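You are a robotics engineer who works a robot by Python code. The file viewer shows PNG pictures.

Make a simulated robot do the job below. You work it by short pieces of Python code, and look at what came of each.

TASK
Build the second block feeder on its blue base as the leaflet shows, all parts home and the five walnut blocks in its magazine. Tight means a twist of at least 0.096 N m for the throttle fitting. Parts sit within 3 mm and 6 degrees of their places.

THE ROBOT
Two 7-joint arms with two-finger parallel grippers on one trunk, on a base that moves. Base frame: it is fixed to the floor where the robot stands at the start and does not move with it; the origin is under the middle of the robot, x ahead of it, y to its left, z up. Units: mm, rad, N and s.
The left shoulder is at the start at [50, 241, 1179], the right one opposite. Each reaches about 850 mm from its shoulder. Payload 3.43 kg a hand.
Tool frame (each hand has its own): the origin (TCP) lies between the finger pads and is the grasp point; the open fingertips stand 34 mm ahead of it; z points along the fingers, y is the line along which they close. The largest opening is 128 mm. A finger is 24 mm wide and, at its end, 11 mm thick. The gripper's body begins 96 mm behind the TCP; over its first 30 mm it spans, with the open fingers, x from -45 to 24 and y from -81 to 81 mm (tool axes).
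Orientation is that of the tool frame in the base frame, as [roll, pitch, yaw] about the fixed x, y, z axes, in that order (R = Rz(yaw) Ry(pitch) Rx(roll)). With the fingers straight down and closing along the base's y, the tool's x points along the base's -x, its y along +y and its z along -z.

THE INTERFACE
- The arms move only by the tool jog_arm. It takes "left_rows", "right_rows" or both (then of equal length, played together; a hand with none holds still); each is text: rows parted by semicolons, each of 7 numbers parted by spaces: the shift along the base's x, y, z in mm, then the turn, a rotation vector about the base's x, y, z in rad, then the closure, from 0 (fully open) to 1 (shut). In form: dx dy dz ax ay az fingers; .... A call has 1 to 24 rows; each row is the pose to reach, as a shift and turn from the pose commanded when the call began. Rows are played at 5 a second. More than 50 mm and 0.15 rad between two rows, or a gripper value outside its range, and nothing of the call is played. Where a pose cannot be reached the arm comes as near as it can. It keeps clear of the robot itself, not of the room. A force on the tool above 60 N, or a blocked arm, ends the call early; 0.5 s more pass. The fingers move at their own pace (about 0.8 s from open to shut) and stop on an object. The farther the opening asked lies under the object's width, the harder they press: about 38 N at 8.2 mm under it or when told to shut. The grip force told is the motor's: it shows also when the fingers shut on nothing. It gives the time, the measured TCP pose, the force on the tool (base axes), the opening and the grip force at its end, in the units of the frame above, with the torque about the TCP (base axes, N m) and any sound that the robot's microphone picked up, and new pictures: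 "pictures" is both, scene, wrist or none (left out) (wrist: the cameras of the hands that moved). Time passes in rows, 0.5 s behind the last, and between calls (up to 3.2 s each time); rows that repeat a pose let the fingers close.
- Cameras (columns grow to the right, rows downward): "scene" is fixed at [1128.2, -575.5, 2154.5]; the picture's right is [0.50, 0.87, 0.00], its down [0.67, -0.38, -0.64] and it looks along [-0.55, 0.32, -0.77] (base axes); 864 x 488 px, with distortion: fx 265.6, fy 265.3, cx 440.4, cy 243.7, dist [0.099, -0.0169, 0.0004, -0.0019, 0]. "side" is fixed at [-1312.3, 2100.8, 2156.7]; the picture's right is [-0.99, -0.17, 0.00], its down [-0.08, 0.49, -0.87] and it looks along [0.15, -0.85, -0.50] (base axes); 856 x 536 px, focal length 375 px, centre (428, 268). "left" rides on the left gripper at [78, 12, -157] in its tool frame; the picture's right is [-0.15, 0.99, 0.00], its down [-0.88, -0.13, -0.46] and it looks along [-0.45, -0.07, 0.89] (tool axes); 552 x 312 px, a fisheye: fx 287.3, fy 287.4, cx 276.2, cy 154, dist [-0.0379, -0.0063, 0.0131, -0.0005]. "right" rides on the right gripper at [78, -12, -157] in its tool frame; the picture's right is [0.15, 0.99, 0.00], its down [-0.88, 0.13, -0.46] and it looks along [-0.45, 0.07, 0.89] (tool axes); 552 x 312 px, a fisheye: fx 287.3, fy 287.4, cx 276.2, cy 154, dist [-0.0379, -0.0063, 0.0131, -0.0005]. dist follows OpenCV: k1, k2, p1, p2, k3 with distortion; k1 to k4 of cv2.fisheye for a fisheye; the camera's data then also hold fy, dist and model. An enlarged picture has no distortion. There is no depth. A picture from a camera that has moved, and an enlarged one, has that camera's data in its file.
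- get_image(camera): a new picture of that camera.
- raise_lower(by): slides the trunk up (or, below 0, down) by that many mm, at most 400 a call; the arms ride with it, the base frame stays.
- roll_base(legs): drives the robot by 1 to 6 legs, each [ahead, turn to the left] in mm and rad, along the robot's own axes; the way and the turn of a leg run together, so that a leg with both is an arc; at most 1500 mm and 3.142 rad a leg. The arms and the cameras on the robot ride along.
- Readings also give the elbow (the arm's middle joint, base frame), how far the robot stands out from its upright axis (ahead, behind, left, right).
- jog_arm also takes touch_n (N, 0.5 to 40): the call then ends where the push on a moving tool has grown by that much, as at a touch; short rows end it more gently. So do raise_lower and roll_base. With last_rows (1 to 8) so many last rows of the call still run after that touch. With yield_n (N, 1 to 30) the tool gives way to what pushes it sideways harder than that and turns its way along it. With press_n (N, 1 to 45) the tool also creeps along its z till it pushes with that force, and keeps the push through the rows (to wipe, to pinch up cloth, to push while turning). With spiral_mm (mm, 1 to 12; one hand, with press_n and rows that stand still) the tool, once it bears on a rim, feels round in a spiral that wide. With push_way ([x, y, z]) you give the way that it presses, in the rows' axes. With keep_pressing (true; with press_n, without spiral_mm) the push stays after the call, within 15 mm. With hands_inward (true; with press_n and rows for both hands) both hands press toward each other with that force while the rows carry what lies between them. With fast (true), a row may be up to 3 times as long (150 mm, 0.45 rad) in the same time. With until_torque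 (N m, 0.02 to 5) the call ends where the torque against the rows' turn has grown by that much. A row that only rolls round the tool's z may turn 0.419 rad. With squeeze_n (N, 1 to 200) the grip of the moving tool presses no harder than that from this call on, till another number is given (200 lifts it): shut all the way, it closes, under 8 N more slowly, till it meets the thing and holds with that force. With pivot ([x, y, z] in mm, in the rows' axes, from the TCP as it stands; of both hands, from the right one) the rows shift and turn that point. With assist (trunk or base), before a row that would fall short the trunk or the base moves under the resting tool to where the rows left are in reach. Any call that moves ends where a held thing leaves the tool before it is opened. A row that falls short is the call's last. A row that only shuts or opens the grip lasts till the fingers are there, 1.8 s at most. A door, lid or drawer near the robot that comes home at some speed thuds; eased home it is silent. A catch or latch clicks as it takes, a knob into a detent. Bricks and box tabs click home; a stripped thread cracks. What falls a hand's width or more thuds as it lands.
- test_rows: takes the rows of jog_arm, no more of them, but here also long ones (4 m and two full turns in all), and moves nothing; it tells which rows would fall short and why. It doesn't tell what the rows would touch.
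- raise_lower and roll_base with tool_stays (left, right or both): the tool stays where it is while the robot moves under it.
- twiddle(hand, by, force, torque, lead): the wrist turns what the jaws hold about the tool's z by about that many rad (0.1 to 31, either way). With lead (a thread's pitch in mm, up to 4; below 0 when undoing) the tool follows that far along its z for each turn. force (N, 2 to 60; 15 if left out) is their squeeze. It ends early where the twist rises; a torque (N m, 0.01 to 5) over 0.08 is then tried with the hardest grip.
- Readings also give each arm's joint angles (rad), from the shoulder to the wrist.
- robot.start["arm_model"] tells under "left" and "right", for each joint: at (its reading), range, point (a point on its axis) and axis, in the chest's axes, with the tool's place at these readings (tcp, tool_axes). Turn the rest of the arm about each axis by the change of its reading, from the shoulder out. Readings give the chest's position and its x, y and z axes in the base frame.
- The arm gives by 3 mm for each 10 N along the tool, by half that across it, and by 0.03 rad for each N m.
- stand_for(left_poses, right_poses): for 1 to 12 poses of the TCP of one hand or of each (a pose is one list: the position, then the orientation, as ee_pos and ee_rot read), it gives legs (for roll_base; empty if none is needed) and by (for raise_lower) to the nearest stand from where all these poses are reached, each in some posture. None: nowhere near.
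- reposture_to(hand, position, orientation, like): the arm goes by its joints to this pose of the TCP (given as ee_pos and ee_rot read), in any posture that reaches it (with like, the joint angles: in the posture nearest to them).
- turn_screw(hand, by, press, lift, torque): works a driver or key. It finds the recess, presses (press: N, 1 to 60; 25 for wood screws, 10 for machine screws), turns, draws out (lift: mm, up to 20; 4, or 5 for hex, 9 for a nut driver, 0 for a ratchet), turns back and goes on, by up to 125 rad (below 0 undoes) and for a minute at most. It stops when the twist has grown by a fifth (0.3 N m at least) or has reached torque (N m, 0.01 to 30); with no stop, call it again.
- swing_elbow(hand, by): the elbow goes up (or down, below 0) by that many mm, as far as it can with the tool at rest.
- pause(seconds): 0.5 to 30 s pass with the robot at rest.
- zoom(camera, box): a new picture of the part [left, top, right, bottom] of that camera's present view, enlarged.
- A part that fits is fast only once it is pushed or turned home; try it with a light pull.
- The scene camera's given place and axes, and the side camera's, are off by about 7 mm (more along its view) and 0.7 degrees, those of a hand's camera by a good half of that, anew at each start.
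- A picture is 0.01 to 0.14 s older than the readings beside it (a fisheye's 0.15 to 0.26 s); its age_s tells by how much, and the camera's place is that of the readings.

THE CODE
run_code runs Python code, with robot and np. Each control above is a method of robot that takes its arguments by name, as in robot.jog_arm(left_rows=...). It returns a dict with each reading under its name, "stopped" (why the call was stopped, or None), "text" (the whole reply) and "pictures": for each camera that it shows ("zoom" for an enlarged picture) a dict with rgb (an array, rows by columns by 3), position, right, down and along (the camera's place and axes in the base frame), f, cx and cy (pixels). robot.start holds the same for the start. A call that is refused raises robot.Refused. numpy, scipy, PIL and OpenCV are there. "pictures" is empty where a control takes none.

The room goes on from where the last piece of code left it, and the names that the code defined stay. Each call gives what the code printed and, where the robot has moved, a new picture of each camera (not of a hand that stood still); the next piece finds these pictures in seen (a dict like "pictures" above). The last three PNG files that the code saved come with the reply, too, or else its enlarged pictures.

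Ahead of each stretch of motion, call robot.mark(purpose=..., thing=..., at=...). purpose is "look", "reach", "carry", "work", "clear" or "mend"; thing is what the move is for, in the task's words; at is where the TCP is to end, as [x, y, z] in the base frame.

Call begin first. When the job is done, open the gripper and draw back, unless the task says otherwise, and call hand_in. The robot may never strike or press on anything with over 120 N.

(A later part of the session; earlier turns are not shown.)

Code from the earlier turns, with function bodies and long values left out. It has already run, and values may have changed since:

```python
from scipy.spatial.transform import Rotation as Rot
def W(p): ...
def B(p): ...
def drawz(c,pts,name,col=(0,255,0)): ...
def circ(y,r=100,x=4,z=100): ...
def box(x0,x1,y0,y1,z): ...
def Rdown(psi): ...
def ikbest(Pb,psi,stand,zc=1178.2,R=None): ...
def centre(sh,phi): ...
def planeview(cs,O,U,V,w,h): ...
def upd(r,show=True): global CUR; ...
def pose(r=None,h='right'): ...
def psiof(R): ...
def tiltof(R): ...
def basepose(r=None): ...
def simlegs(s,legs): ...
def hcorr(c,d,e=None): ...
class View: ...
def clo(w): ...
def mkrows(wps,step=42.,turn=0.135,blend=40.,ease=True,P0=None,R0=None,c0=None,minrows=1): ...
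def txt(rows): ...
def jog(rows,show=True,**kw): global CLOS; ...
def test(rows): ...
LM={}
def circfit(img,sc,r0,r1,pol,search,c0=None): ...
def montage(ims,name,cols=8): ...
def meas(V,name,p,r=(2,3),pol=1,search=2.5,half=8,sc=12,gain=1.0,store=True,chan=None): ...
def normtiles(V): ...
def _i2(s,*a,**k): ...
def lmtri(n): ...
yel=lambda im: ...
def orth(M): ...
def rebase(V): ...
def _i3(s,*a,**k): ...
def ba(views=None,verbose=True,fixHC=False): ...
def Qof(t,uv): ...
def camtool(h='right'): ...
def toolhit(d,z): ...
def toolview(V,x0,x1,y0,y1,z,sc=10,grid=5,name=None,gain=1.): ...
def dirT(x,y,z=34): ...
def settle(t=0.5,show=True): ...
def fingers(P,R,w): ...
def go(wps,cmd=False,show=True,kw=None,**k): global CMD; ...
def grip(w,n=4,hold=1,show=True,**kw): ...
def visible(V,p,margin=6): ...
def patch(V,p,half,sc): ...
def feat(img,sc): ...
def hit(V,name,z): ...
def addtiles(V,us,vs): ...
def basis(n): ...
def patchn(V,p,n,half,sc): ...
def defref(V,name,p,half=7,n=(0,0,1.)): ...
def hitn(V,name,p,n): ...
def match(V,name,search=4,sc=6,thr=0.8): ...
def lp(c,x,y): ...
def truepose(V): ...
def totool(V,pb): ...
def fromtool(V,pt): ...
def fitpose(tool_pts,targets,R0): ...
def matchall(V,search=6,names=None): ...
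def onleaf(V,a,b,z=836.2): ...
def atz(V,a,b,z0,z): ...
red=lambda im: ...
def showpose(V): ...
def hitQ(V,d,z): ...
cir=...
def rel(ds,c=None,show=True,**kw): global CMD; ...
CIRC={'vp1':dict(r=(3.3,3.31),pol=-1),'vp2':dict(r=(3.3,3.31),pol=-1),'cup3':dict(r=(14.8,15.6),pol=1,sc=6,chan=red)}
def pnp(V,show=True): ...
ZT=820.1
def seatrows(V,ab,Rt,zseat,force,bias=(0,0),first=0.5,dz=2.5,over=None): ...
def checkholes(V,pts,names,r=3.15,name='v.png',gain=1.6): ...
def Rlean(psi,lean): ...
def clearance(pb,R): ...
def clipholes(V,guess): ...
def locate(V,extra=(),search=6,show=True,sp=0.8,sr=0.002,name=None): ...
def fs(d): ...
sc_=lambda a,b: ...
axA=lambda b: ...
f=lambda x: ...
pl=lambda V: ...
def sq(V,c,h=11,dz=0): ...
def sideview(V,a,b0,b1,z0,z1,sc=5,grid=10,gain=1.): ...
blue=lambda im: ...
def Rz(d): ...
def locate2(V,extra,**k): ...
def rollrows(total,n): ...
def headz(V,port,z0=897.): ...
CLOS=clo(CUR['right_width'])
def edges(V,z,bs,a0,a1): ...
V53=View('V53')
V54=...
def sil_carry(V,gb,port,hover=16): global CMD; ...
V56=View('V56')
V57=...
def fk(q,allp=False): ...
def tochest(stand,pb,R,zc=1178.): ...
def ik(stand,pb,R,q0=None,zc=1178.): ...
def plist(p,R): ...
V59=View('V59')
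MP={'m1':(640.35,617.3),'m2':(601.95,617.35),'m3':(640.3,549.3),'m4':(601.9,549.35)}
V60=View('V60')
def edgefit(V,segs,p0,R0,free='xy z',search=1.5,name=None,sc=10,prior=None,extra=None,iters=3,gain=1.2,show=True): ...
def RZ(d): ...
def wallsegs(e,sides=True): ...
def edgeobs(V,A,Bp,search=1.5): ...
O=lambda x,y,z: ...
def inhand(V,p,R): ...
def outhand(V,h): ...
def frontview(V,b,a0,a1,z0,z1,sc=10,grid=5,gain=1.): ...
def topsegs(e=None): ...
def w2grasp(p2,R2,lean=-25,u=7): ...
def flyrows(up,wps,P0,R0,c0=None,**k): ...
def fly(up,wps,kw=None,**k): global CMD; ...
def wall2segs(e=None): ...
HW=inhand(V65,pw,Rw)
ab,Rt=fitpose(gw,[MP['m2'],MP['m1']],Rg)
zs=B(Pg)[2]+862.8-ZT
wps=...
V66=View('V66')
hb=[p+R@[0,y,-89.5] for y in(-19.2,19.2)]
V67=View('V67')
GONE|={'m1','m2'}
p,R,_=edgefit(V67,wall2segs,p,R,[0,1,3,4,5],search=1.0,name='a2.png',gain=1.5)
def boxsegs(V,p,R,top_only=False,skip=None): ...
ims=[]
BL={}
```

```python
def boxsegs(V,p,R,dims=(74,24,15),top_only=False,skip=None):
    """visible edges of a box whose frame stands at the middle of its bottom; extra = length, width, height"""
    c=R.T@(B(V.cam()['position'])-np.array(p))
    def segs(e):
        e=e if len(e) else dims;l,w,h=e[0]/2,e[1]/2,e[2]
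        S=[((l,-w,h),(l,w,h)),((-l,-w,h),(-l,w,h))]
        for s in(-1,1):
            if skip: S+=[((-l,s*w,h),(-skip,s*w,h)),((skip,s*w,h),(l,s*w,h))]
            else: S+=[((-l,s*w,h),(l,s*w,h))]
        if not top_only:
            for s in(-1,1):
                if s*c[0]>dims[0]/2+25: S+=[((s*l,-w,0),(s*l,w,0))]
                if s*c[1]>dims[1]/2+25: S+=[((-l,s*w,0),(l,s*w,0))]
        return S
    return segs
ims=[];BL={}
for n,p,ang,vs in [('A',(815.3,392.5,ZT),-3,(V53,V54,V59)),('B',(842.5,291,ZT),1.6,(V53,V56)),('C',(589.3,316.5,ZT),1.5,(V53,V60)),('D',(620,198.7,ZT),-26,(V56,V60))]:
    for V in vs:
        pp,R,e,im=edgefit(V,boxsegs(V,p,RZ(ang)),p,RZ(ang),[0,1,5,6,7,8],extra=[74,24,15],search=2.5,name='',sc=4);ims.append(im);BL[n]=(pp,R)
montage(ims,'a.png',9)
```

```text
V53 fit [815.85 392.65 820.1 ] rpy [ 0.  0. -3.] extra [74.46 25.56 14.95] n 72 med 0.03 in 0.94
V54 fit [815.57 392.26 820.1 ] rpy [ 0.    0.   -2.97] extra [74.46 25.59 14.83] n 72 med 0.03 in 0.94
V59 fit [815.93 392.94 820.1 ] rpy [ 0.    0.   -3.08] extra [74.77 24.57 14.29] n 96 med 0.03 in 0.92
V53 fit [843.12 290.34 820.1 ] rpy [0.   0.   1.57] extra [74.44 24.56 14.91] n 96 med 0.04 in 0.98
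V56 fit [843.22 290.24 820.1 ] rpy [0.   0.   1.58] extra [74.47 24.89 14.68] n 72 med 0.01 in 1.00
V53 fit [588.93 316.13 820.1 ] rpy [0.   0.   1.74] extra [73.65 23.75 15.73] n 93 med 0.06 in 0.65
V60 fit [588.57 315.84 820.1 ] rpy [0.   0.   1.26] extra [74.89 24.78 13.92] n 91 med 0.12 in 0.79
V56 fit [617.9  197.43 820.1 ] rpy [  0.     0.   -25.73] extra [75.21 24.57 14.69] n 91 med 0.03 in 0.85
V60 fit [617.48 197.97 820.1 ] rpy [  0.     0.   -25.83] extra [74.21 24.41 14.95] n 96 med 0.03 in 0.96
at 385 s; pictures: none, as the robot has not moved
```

```python
BL['A']=(np.array([815.8,392.6,ZT]),RZ(-3));BL['B']=(np.array([843.15,290.3,ZT]),RZ(1.6));BL['C']=(np.array([588.8,316,ZT]),RZ(1.5));BL['D']=(np.array([617.7,197.7,ZT]),RZ(-25.8))
BD=(74.4,24.5,14.8);ZB=857.3
def yaw(R): return np.degrees(np.arctan2(R[1,0],R[0,0]))
def bgrasp(n,flip=False,dx=0.):
    p,R=BL[n];psi=yaw(R)+(180 if flip else 0);Rr=Rdown(psi)
    return np.array([p[0],p[1],ZB])+0.5*B(Rr[:,1])+dx*R[:,0],psi
CMD=truepose(V67);p=B(CMD[0]);g,psi=bgrasp('A')
wps=[((p[0]+10,p[1]-8,1012),None,64),((770,430,985),Rdown(12),40),((g[0],g[1],925),Rdown(psi),37),(g+[0,0,27],Rdown(psi),37)]
rows=flyrows([15,44],wps,*CMD,c0=clo(64),blend=[10,50,20]);test(rows)
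for x in rows: Rr=Rot.from_rotvec(x[3:6]).as_matrix()@CMD[1];print(np.round(B(x[:3]+CMD[0])),round(psiof(Rr)),clearance(B(x[:3]+CMD[0]),Rr),np.round(B(x[:3]+CMD[0]+Rr@[0,0,34])))
```

```text
18 every row is in reach
[622. 611. 967.] 90 (189.3, 309.5) [622. 626. 936.]
[622. 611. 996.] 90 (203.8, 309.5) [622. 626. 965.]
[ 632.  602. 1010.] 89 (203.1, 299.3) [632. 617. 979.]
[ 645.  586. 1009.] 82 (199.4, 285.9) [646. 599. 978.]
[ 658.  570. 1007.] 74 (192.5, 274.6) [659. 583. 975.]
[ 670.  555. 1004.] 67 (182.2, 264.1) [672. 566. 972.]
[ 682.  539. 1002.] 60 (172.6, 254.3) [685. 549. 970.]
[ 695.  524. 1000.] 53 (163.8, 245.2) [697. 532. 967.]
[707. 509. 997.] 46 (155.7, 230.6) [710. 515. 964.]
[719. 493. 995.] 40 (148.3, 209.5) [722. 499. 961.]
[732. 478. 992.] 33 (139.9, 189.1) [734. 482. 959.]
[744. 462. 990.] 26 (120.3, 169.3) [746. 465. 956.]
[758. 446. 985.] 19 (99.9, 149.9) [759. 448. 951.]
[773. 430. 976.] 12 (77.7, 130.5) [773. 431. 942.]
[791. 413. 958.] 5 (54.5, 110.4) [791. 413. 924.]
[811. 396. 929.] -1 (48.9, 89.9) [811. 396. 895.]
[816. 392. 899.] -3 (48.7, 84.3) [816. 392. 865.]
[816. 392. 884.] -3 (41.2, 84.3) [816. 392. 850.]
at 385 s; pictures: scene, side
```

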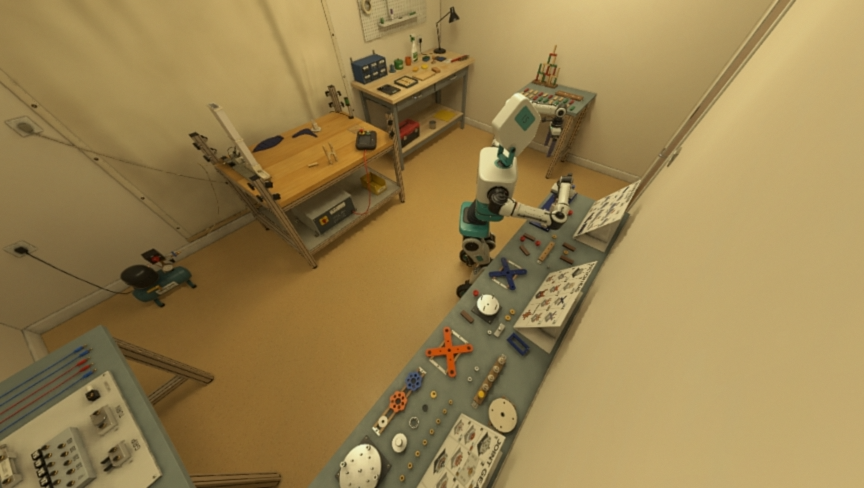

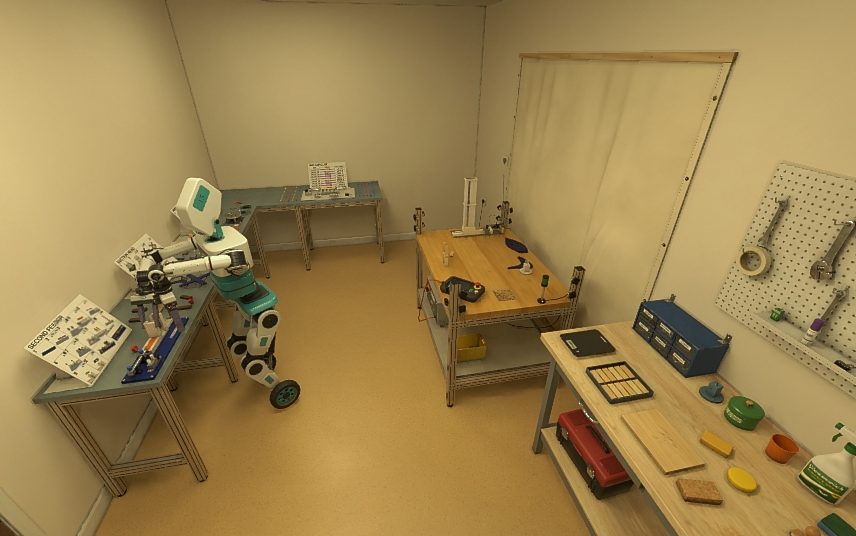

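```python
robot.mark(purpose='clear',thing='magazine wall',at=list(map(float,W((p[0],p[1],996)))))
grip(64,n=1,hold=0,show=False)
robot.mark(purpose='reach',thing='walnut block',at=list(map(float,W(g))))
r=fly([15,44],wps,blend=[10,50,20])
settle()
def bhover(name,n,lms):
    V=View(name);locate(V,lms,name=None);showpose(V)
    p,R=BL[n];p,R,_=edgefit(V,boxsegs(V,p,R,BD),p,R,[0,1,5],search=2.5,name='a.png',sc=6);BL[n]=(p,R);return V
V68=bhover('V68','A',['nut','nut2','spc','scC'])
```

```text
t=390.1 stop=None TCP(b)=[815.8  392.01 885.1 ] psi=-3.00 tilt=[-0.79  0.25] F(b)=[-0.3 -0.4 -0.3] T(b)=[-0.03  0.   -0.02] w=37.2 g=0.0
   q [ 1.36  0.6  -1.41  1.37 -1.73  1.57  1.36] elbow [ 725.  106. 1124.] chest [ 248.5  278.5 1174.4]
   > right joints allow a turn about the tool's z of: [1.571, -4.363]
t=390.6 stop=None TCP(b)=[815.55 392.21 885.6 ] psi=-2.94 tilt=[-0.68  0.24] F(b)=[-0.6 -0.1 -0.2] T(b)=[0.01 0.01 0.04] w=37.2 g=0.1
   q [ 1.37  0.6  -1.41  1.37 -1.73  1.57  1.37] elbow [ 726.  106. 1126.] chest [ 248.4  278.6 1174.4]
  res {'nut': 0.08, 'nut2': 0.04, 'spc': 0.03}
V68 true [815.758 391.33  884.721] psi -2.89 tilt [-0.667  0.25 ] read [815.551 392.208 885.6  ]
V68 true [815.758 391.33  884.721] psi -2.89 tilt [-0.667  0.25 ] read [815.551 392.208 885.6  ]
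V68 fit [816.1 393.3 820.1] rpy [ 0.    0.   -2.92] extra [] n 72 med 0.06 in 0.57
at 391 s; pictures: scene, right, side, a.png
```

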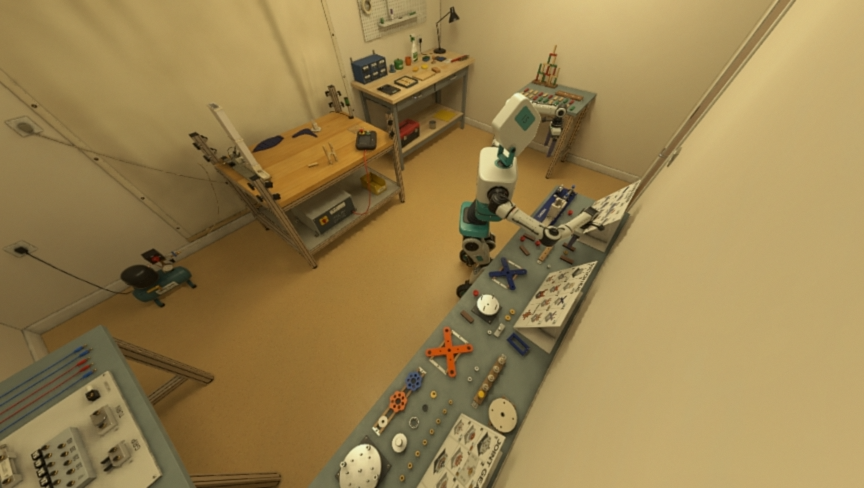

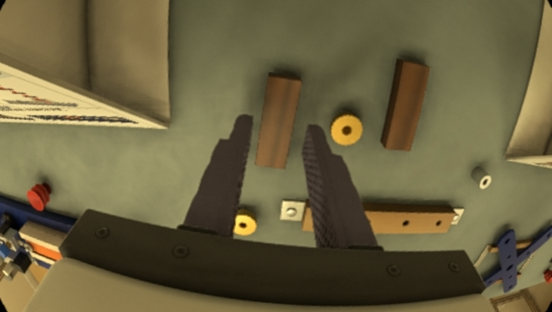

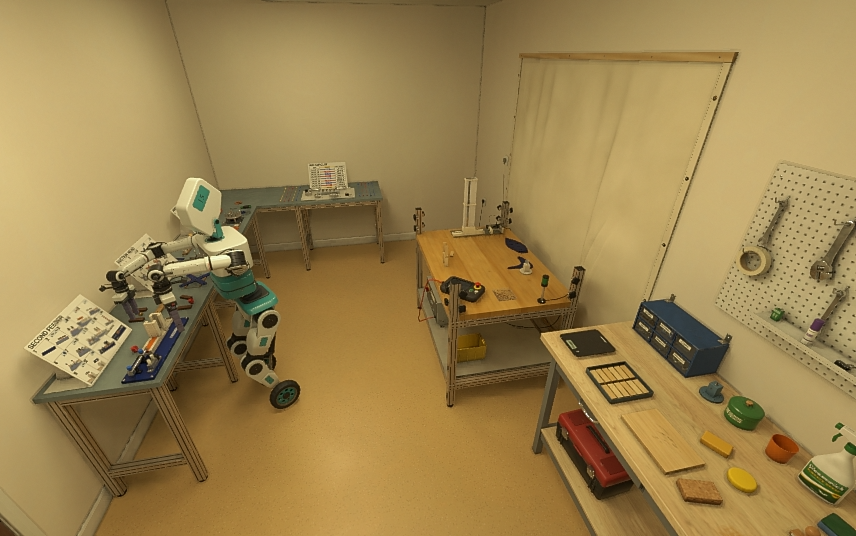

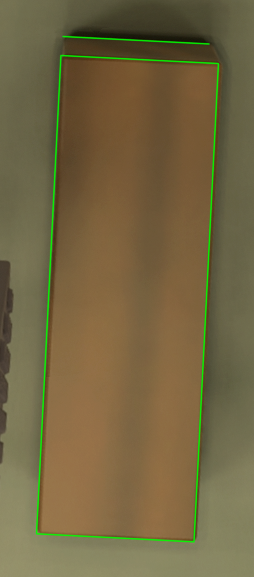

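```python
def bpick(V,n,name,lms,flip=False,dx=0.):
    global CMD
    g,psi=bgrasp(n,flip,dx);CMD=truepose(V)
    r=go([(g,Rdown(psi),37)],cmd=True,step=12,kw=dict(touch_n=4))
    if r['stopped']: return None
    grip(13,n=2,hold=2)
    V=View(name);locate(V,lms,name=None);showpose(V)
    p,R=BL[n];p,R,e=edgefit(V,boxsegs(V,p,R,BD,skip=18),p,R,[0,1,5,6,7,8],extra=BD,search=2.0,name='a.png',sc=8,gain=1.5);BL[n]=(p,R)
    print('in hand',totool(V,p),'yaw to tool %.2f'%(yaw(R)-psiof(truepose(V)[1])))
    return V
BL['A']=(np.array([816,392.8,ZT]),RZ(-2.95))
V69=bpick(V68,'A','V69',['nut','nut2','spc'])
```

```text
t=392.1 stop=None TCP(b)=[814.78 393.57 855.6 ] psi=-3.00 tilt=[ 0.16 -0.27] F(b)=[ 0.3 -1.   0.2] T(b)=[-0.01  0.04  0.  ] w=37.2 g=0.1
   q [ 1.32  0.59 -1.44  1.36 -1.77  1.52  1.38] elbow [ 724.  107. 1112.] chest [ 248.4  278.7 1174.4]
   > right joints allow a turn about the tool's z of: [1.571, -4.363]
t=393.7 stop=None TCP(b)=[814.75 393.48 855.4 ] psi=-3.00 tilt=[ 0.16 -0.27] F(b)=[ 1.2 -0.6 -0.2] T(b)=[ 0.01 -0.    0.  ] w=23.8 g=37.5
   q [ 1.32  0.59 -1.44  1.36 -1.78  1.52  1.38] elbow [ 724.  107. 1112.] chest [ 248.4  278.6 1174.4]
   > right joints allow a turn about the tool's z of: [1.571, -4.363]
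  res {'nut2': 0.04, 'spc': 0.04}
V69 true [814.763 392.066 855.833] psi -2.94 tilt [ 0.16  -0.273] read [814.748 393.475 855.4  ]
V69 true [814.763 392.066 855.833] psi -2.94 tilt [ 0.16  -0.273] read [814.748 393.475 855.4  ]
V69 fit [816.18 392.04 820.1 ] rpy [ 0.    0.   -2.56] extra [74.42 24.25 14.97] n 48 med 0.03 in 0.79
in hand [ 1.31  -0.211 35.737] yaw to tool 0.38
at 394 s; pictures: scene, right, side, a.png
```

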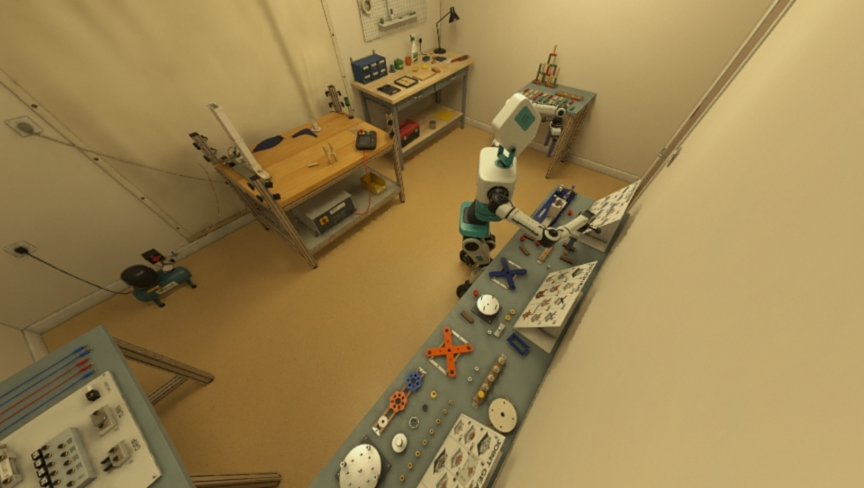

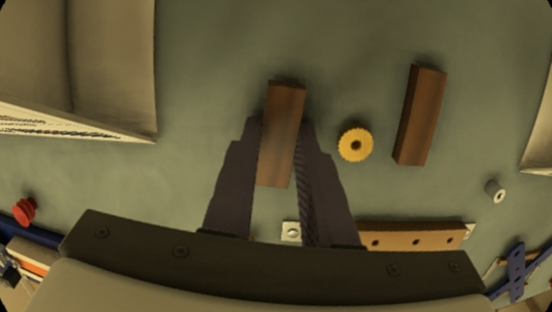

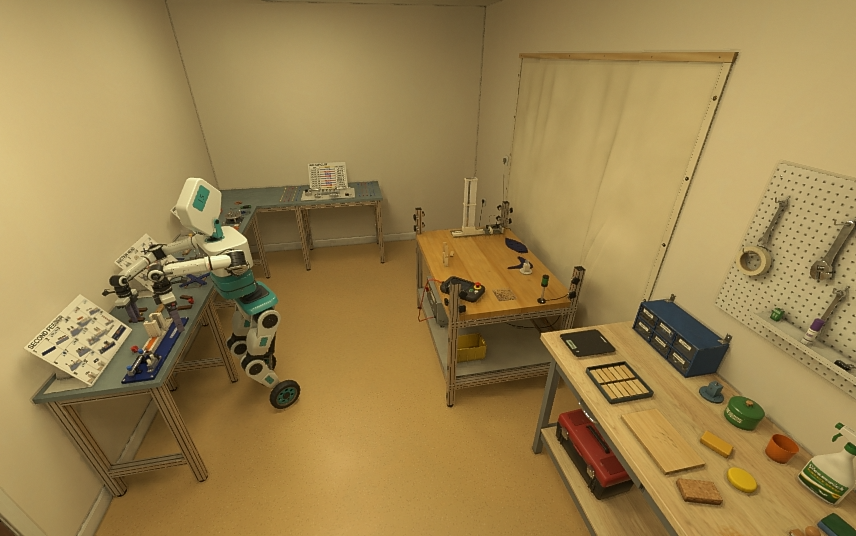

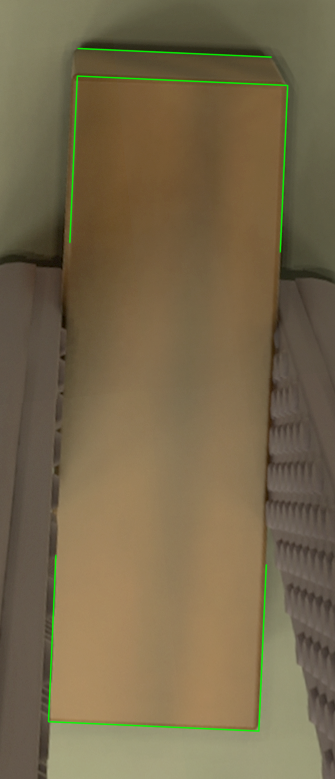

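```python
zt=totool(V69,(816.18,392.04,835.1))[2];print(zt)
a=toolview(V69,24,46,-18,18,zt,sc=25,grid=2,gain=1.5);b=toolview(V69,-42,-22,-18,18,zt,sc=25,grid=2,gain=1.5)
montage([a,b],'a.png',1)
```

```text
20.73724435045848
at 394 s; pictures: a.png
```

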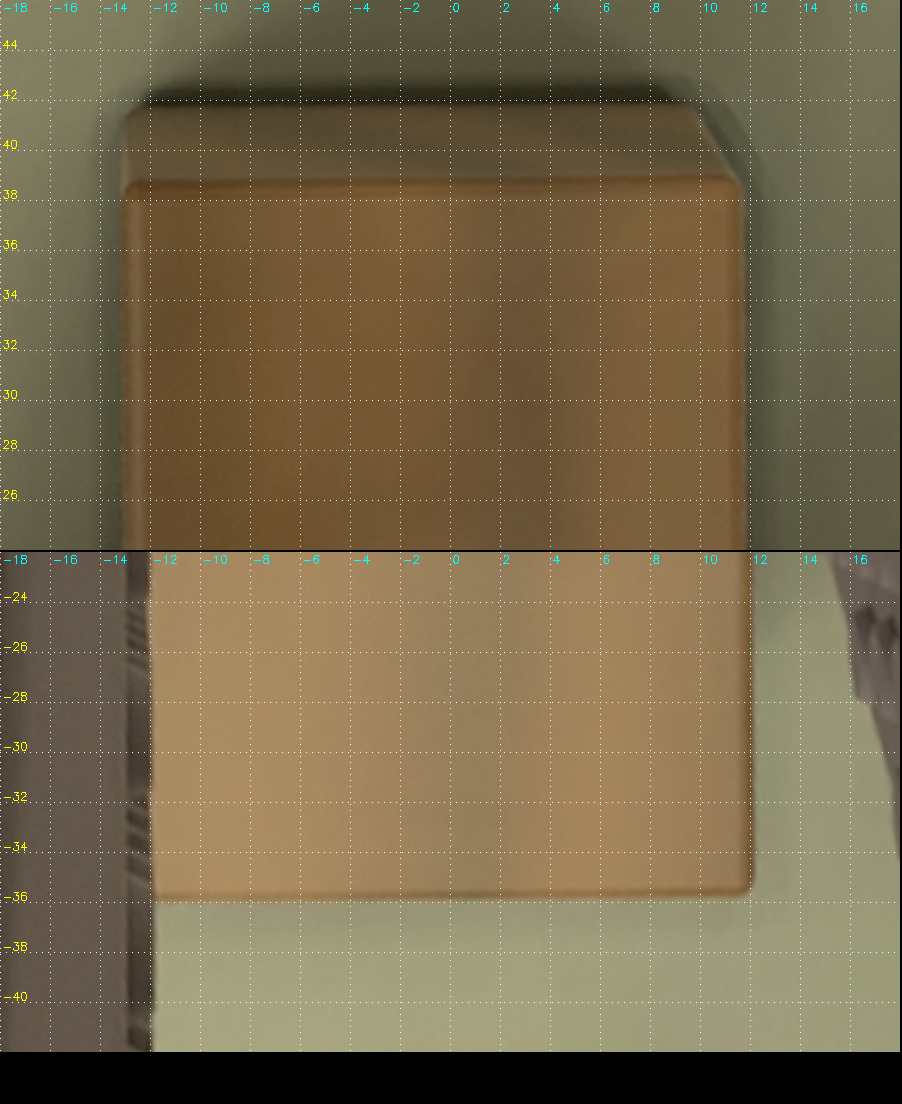

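```python
BD=(74.6,24.4,14.9);MAG=np.array([621.12,583.32]);ZW=952.4
def bhand(V,n):
    P,Rg=truepose(V);p,R=BL[n];h=totool(V,p);h[1]=-0.45;dy=(yaw(R)-psiof(Rg)+90)%180-90
    Rt=Rot.from_euler('z',90-dy-psiof(Rg),degrees=True).as_matrix()@Rg
    return h,Rt,MAG-B(Rt@h)[:2]
def bcarry(V,n,via,blend,up=[12],thing='walnut block',run=True):
    global CMD
    h,Rt,ab=bhand(V,n);zh=ZW+6+h[2];CMD=truepose(V);Rg=CMD[1];rv=Rot.from_matrix(Rt@Rg.T).as_rotvec()
    wps=[(q,Rot.from_rotvec(rv*f).as_matrix()@Rg,None) for q,f in via]+[((ab[0]+3,ab[1],1004),Rt,None),((*ab,zh),Rt,None)]
    if not run:
        rows=flyrows(up,wps,*CMD,blend=blend);test(rows)
        for x in rows: Rr=Rot.from_rotvec(x[3:6]).as_matrix()@Rg;print(np.round(B(x[:3]+CMD[0])),round(psiof(Rr)),clearance(B(x[:3]+CMD[0]),Rr))
        return
    robot.mark(purpose='carry',thing=thing,at=list(map(float,W((*ab,zh)))))
    r=fly(up,wps,blend=blend);settle();return h,Rt,ab
bcarry(V69,'A',[((805,400,915),0.1),((700,535,1004),0.8)],[25,40,8],run=False)
```

```text
15 every row is in reach
[815. 392. 868.] -3 (34.0, 85.7)
[811. 395. 887.] 1 (44.3, 91.4)
[801. 405. 914.] 8 (26.4, 100.0)
[790. 419. 928.] 16 (46.9, 112.7)
[778. 435. 938.] 23 (55.4, 127.7)
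[766. 450. 948.] 30 (74.4, 144.5)
[754. 466. 958.] 38 (95.0, 163.0)
[742. 481. 969.] 45 (108.6, 183.1)
[730. 497. 979.] 53 (119.7, 203.8)
[717. 512. 989.] 60 (132.1, 212.9)
[702. 528. 997.] 68 (147.3, 226.2)
[ 682.  545. 1003.] 75 (166.8, 246.3)
[ 653.  564. 1004.] 83 (192.2, 275.6)
[ 630.  578. 1004.] 88 (213.4, 300.6)
[621. 582. 994.] 90 (216.4, 309.9)
at 394 s; pictures: scene, side
```

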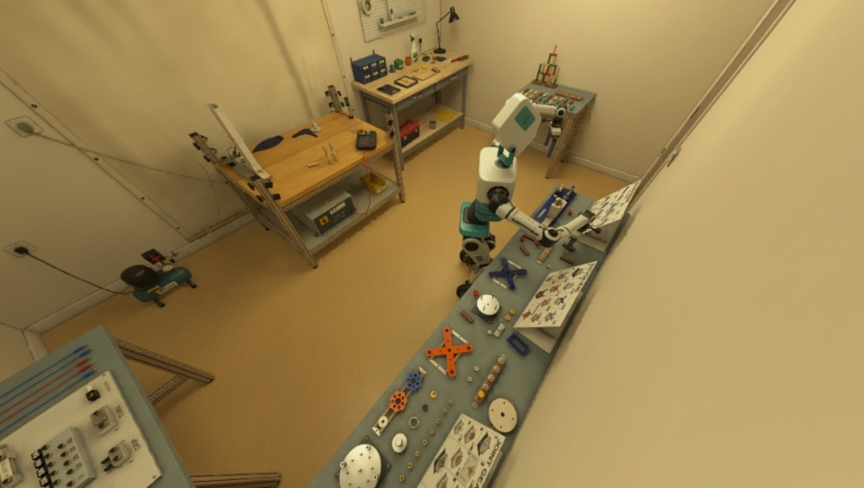

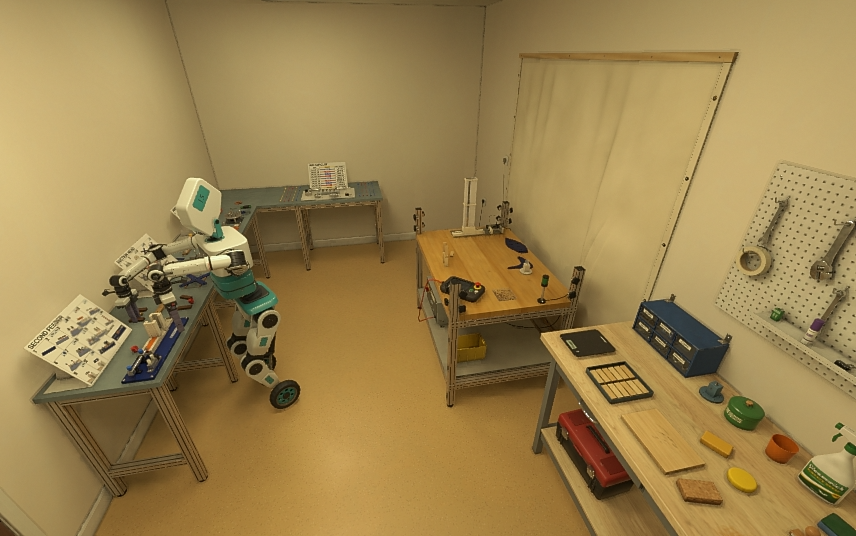

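```python
h,Rt,ab=bcarry(V69,'A',[((795,400,915),0.1),((700,535,1004),0.8)],[25,40,8])
V70=View('V70')
locate(V70,['cup3'],name=None);showpose(V70)
pb_=fromtool(V70,h);print('block bottom',pb_)
def rect(c,la,lb,z): return [(c[0]+sa*la/2,c[1]+sb*lb/2,z) for sa,sb in((1,1),(1,-1),(-1,-1),(-1,1),(1,1))]
V70.top(585,660,520,645,ZW,10,10,name='a.png',gain=1.2,lines=[rect(MAG,26.8,76.8,ZW),rect(pb_,25,75,pb_[2]+15)]+[cir(MP[k],3.65,ZW) for k in MP])
```

```text
t=397.2 stop=None TCP(b)=[623.22 583.38 994.7 ] psi=89.36 tilt=[-0.03  0.63] F(b)=[ 0.2  0.  -0.6] T(b)=[ 0.01 -0.    0.  ] w=23.8 g=37.1
   q [ 1.59 -0.02 -1.4   1.22 -1.62  1.73  0.23] elbow [ 667.  285. 1182.] chest [ 248.3  278.7 1174.4]
   > right joints allow a turn about the tool's z of: [2.793, -3.142]
t=397.7 stop=None TCP(b)=[623.6  583.24 994.8 ] psi=89.36 tilt=[-0.03  0.63] F(b)=[-0.2 -0.3 -0.3] T(b)=[-0.02 -0.    0.04] w=23.8 g=37.2
   q [ 1.59 -0.02 -1.4   1.22 -1.61  1.73  0.23] elbow [ 667.  285. 1182.] chest [ 248.4  278.6 1174.4]
  res {'tF': 0.06, 'tE': 0.04, 'tD': 0.03, 'tR': 0.03, 't2': 0.02, 'fa': 0.13, 'fb': 0.04, 'fc': 0.04, 'fd': 0.05, 'fe': 0.06, 'tFb': 0.05, 'fg': 0.05, 'fi': 0.04, 'cup3': 0.11}
V70 true [622.171 582.703 994.617] psi 89.40 tilt [-0.048  0.517] read [623.598 583.243 994.8  ]
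V70 true [622.171 582.703 994.617] psi 89.40 tilt [-0.048  0.517] read [623.598 583.243 994.8  ]
block bottom [621.705 584.34  958.893]
at 398 s; pictures: scene, right, side, a.png
```

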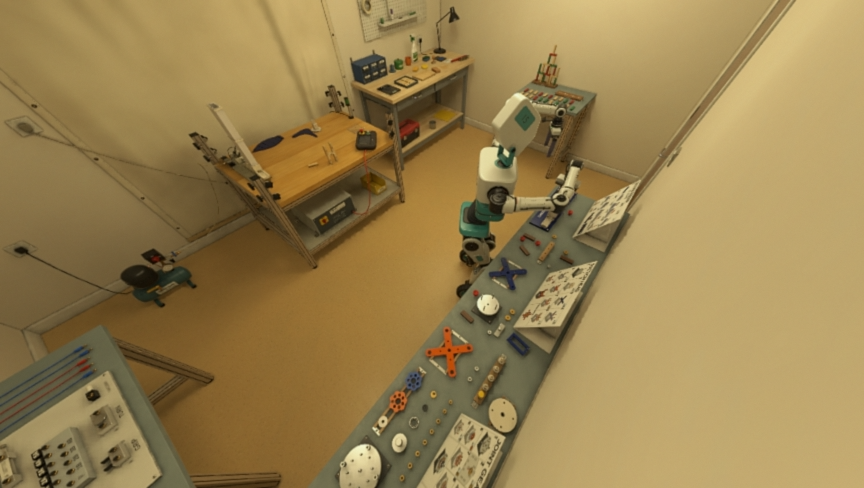

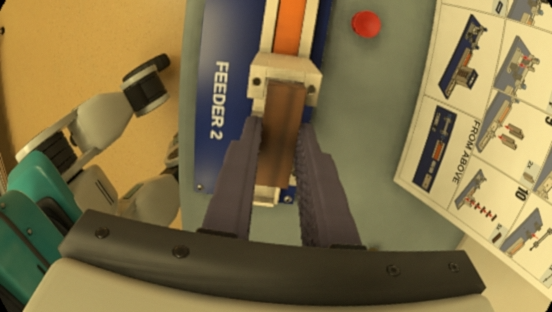

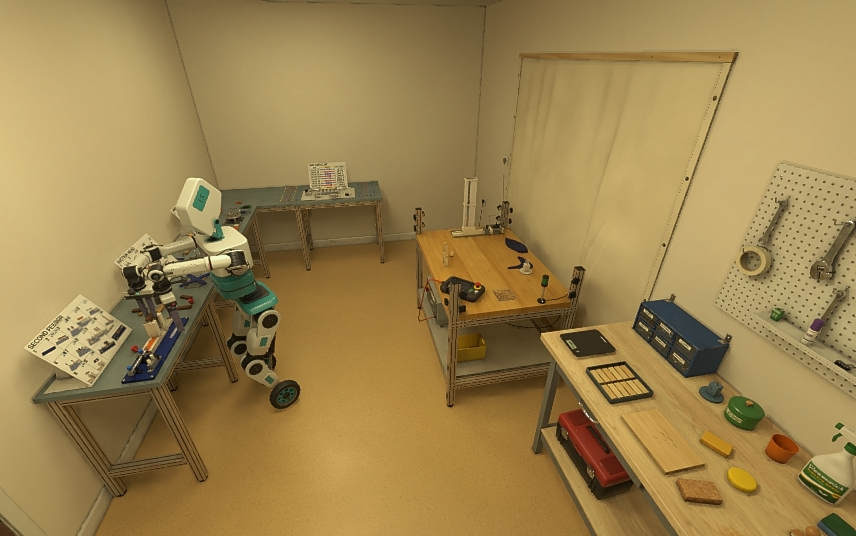

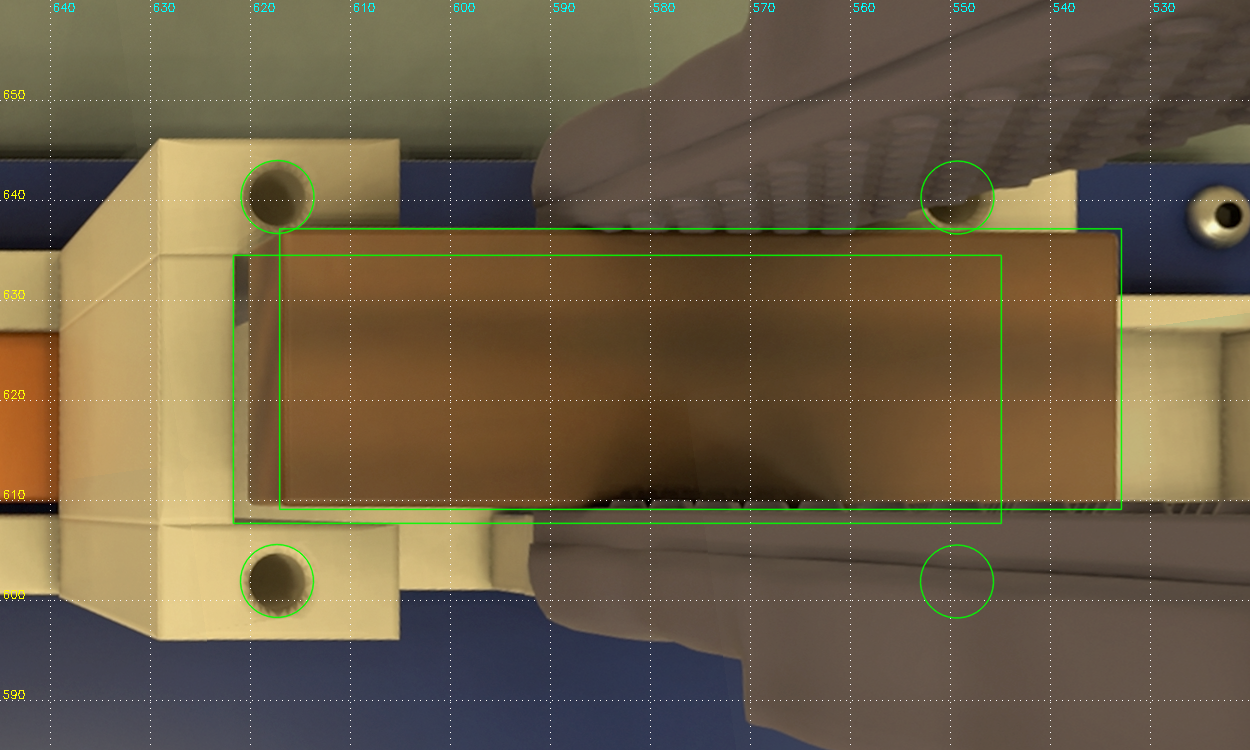

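```python
def blower(V,h,Rt,ab,zfloor,force=8,thing='walnut block'):
    P,R=truepose(V);p=B(P);d=np.array(ab)-p[:2];rv=Rot.from_matrix(Rt@R.T).as_rotvec();D=p[2]-(zfloor+h[2])
    print('correct',np.round(d,2),'turn',np.round(np.degrees(B(rv)),2),'to go',round(D,1))
    dz=[0.3,1.5,4,7.5];tail=[D-6,D-3,D,D+2.5,D+5,D+7.5]
    n=min(14,int(np.ceil((tail[0]-dz[-1])/5.)));dz+=list(np.linspace(dz[-1],tail[0],n+1)[1:-1])+tail
    robot.mark(purpose='carry',thing=thing,at=list(map(float,W((*ab,zfloor+h[2])))))
    r=jog([[*W([d[0],d[1],-z]),*rv,CLOS] for z in dz],touch_n=force)
    print('went down',round(B(V.P)[2]-B(pose()[0])[2],1),'of',round(D,1));return r
r=blower(V70,h,Rt,ab,846.5)
```

```text
correct [-0.78 -0.8 ] turn [-0.35 -0.32  0.21] to go 112.4
t=404.0 stop=stopped in row 23 (right hand): the force on the tool changed by as much as was asked; the commanded pose now lies on the row's line, as far along as the tool got TCP(b)=[621.62 581.96 881.9 ] psi=89.71 tilt=[0.44 0.23] F(b)=[ 0.9 -0.7  0.1] T(b)=[0.01 0.02 0.01] w=23.8 g=37.1
   q [ 1.42 -0.01 -1.53  1.22 -1.74  1.55  0.22] elbow [ 665.  286. 1126.] chest [ 248.4  278.6 1174.3]
   > right joints allow a turn about the tool's z of: [2.793, -3.142]
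   > stopped in row 23 (right hand): the force on the tool changed by as much as was asked; the commanded pose now lies on the row's line, as far along as the tool got
went down 112.9 of 112.4
at 404 s; pictures: scene, right, side
```

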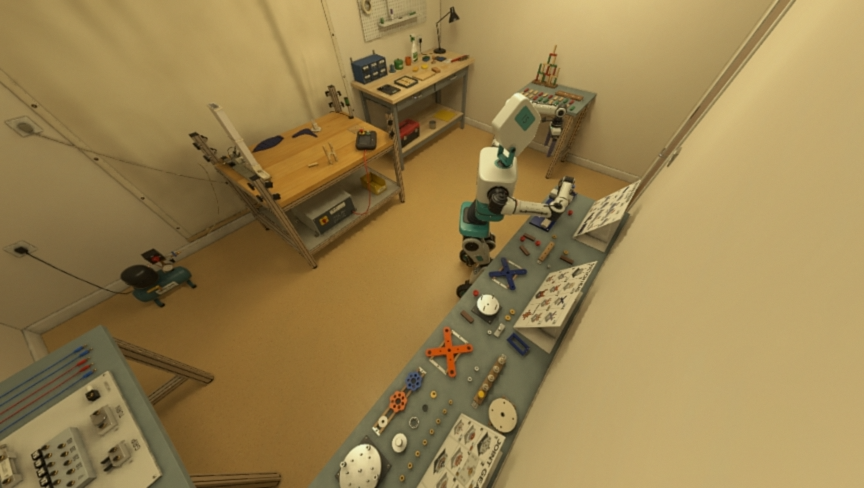

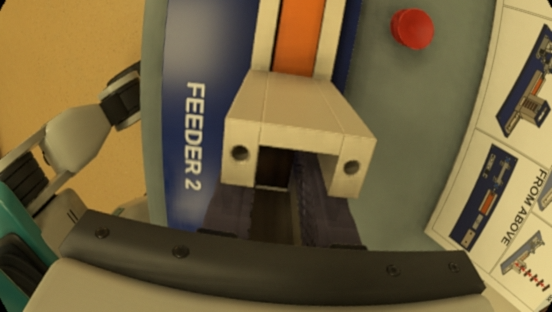

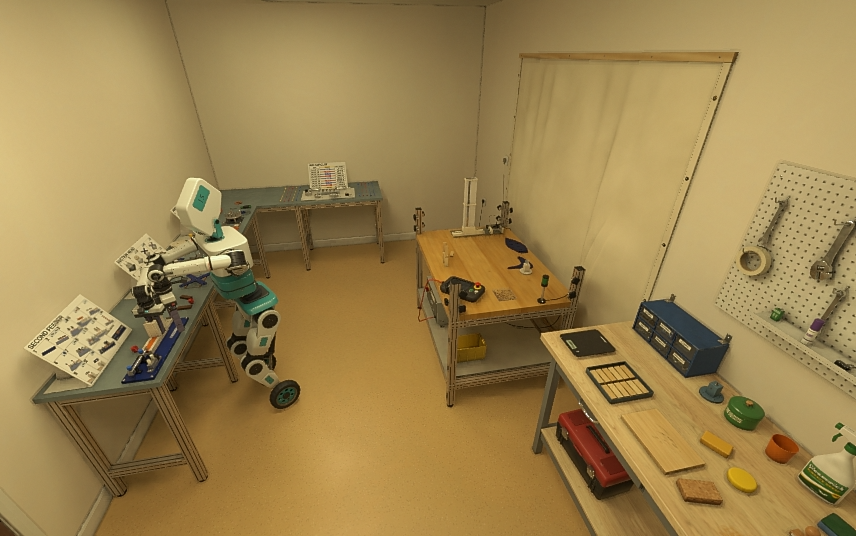

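```python
def bnext(n,via,blend,flip=False,dx=0.,thing='walnut block',run=True,w=37):
    global CMD
    CMD=pose();p=B(CMD[0]);g,psi=bgrasp(n,flip,dx);U=994-p[2];k=int(np.ceil((U-18)/40));up=[18]+list(np.linspace(18,U,k+1)[1:])
    R0=CMD[1];rv=Rot.from_matrix(Rdown(psi)@R0.T).as_rotvec();Rf=lambda f:Rot.from_rotvec(rv*f).as_matrix()@R0
    d=np.array(via[0][0][:2])-p[:2];d/=np.linalg.norm(d)
    wps=[((*(p[:2]+10*d),1006),None,w)]+[(q,Rf(f),w) for q,f in via]+[((g[0],g[1],925),Rdown(psi),w),(g+[0,0,27],Rdown(psi),w)]
    if not run:
        rows=flyrows(up,wps,*CMD,c0=clo(w),blend=blend);test(rows)
        for x in rows: Rr=Rot.from_rotvec(x[3:6]).as_matrix()@R0;print(np.round(B(x[:3]+CMD[0])),round(psiof(Rr)),clearance(B(x[:3]+CMD[0]),Rr))
        return
    robot.mark(purpose='clear',thing='walnut block',at=list(map(float,W((p[0],p[1],994)))))
    grip(w,n=1,hold=0,show=False)
    robot.mark(purpose='reach',thing=thing,at=list(map(float,W(g))))
    r=fly(up,wps,blend=blend);settle();return r
r=bnext('B',[((700,480,1003),0.35)],[8,60,20])
V71=bhover('V71','B',['nut','nut2','spc'])
```

```text
t=408.7 stop=None TCP(b)=[842.55 289.36 882.1 ] psi=1.59 tilt=[-0.69  0.13] F(b)=[-1.1 -0.2  0.4] T(b)=[ 0.   -0.02 -0.01] w=36.6 g=0.0
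   q [ 1.34  0.88 -1.41  1.52 -1.7   1.55  1.16] elbow [ 715.   19. 1128.] chest [ 248.4  278.5 1174.4]
   > right joints allow a turn about the tool's z of: [1.745, -4.014]
t=409.2 stop=None TCP(b)=[841.71 290.54 882.6 ] psi=1.70 tilt=[-0.58  0.13] F(b)=[-0.5 -0.2  0.6] T(b)=[0.   0.04 0.  ] w=36.6 g=0.1
   q [ 1.34  0.88 -1.41  1.52 -1.7   1.55  1.16] elbow [ 713.   22. 1128.] chest [ 248.4  278.6 1174.4]
  res {'nut': 0.18, 'nut2': 0.21, 'spc': 0.06}
V71 true [841.623 289.847 882.665] psi 1.54 tilt [-0.639  0.214] read [841.714 290.535 882.6  ]
V71 true [841.623 289.847 882.665] psi 1.54 tilt [-0.639  0.214] read [841.714 290.535 882.6  ]
V71 fit [843.33 290.13 820.1 ] rpy [0.   0.   1.48] extra [] n 72 med 0.09 in 0.81
at 409 s; pictures: scene, right, side, a.png
```

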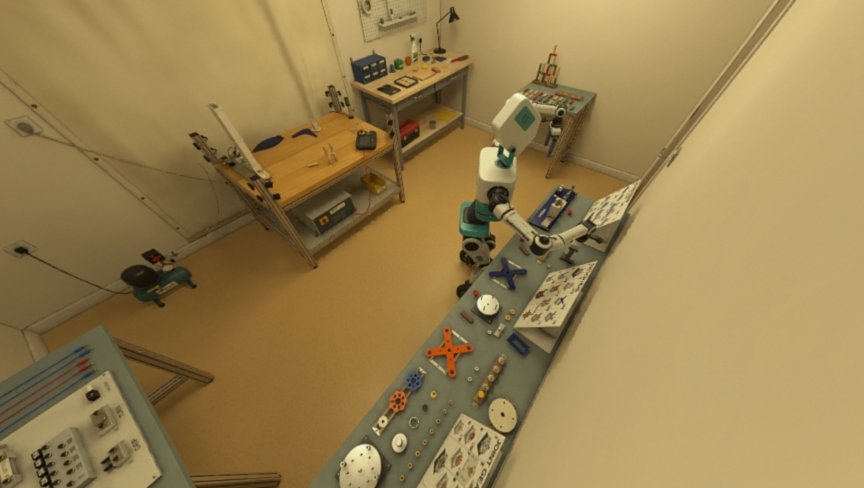

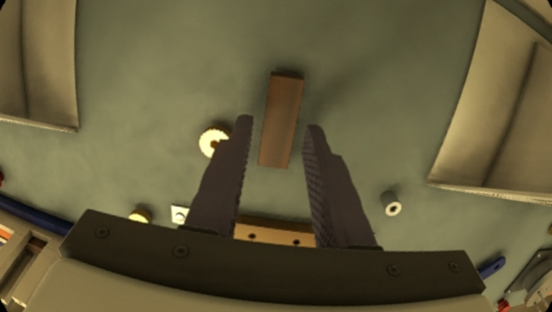

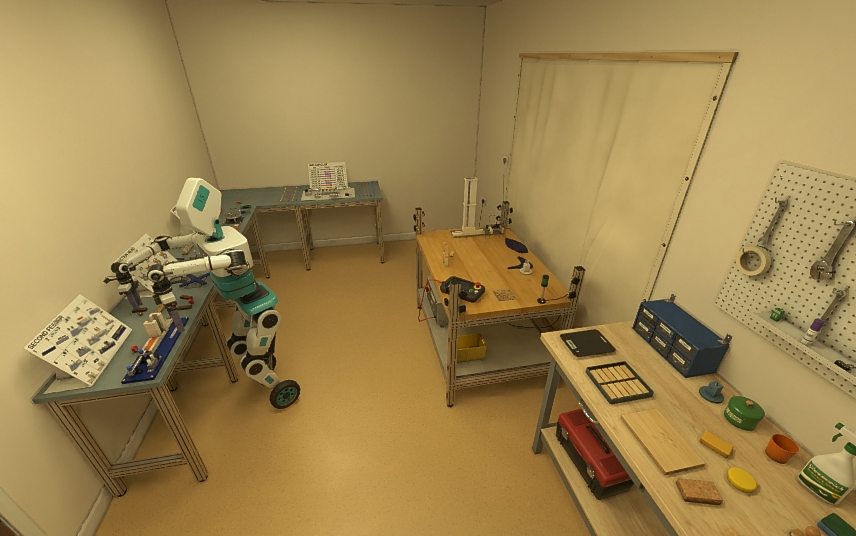

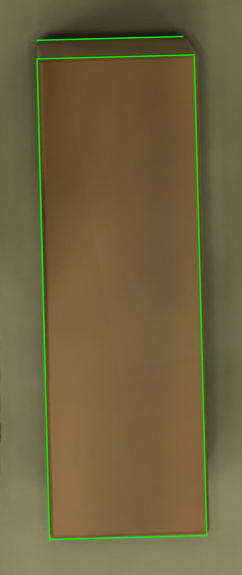

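```python
V72=bpick(V71,'B','V72',['spc','nut'])
def bshow(V,n):
    p,R=BL[n];zt=totool(V,p+[0,0,15])[2];h=totool(V,p)
    a=toolview(V,24,46,-18,18,zt,sc=14,grid=2,gain=1.5);b=toolview(V,-44,-22,-18,18,zt,sc=14,grid=2,gain=1.5);montage([a,b],'a2.png',2)
if V72: bshow(V72,'B')
```

```text
t=410.7 stop=None TCP(b)=[843.62 289.92 858.6 ] psi=1.59 tilt=[0.11 0.09] F(b)=[-0.3  0.6 -1.1] T(b)=[-0.01  0.    0.03] w=36.6 g=0.2
   q [ 1.3   0.88 -1.42  1.51 -1.74  1.5   1.16] elbow [ 716.   20. 1120.] chest [ 248.4  278.6 1174.4]
   > right joints allow a turn about the tool's z of: [1.745, -4.189]
t=412.1 stop=None TCP(b)=[843.58 289.83 858.4 ] psi=1.59 tilt=[ 0.29 -0.2 ] F(b)=[ 1.  -0.2 -0.6] T(b)=[ 0.   -0.02  0.01] w=23.8 g=38.3
   q [ 1.3   0.88 -1.42  1.51 -1.74  1.5   1.16] elbow [ 716.   20. 1120.] chest [ 248.4  278.6 1174.4]
   > right joints allow a turn about the tool's z of: [1.745, -4.189]
  res {'spc': 0.04}
V72 true [844.047 288.829 858.774] psi 1.63 tilt [ 0.287 -0.218] read [843.584 289.826 858.4  ]
V72 true [844.047 288.829 858.774] psi 1.63 tilt [ 0.287 -0.218] read [843.584 289.826 858.4  ]
V72 fit [843.54 289.2  820.1 ] rpy [0.   0.   1.57] extra [74.29 24.91 14.85] n 48 med 0.03 in 0.83
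in hand [-0.684 -0.54  38.67 ] yaw to tool -0.05
at 412 s; pictures: scene, right, side, a.png, a2.png
```

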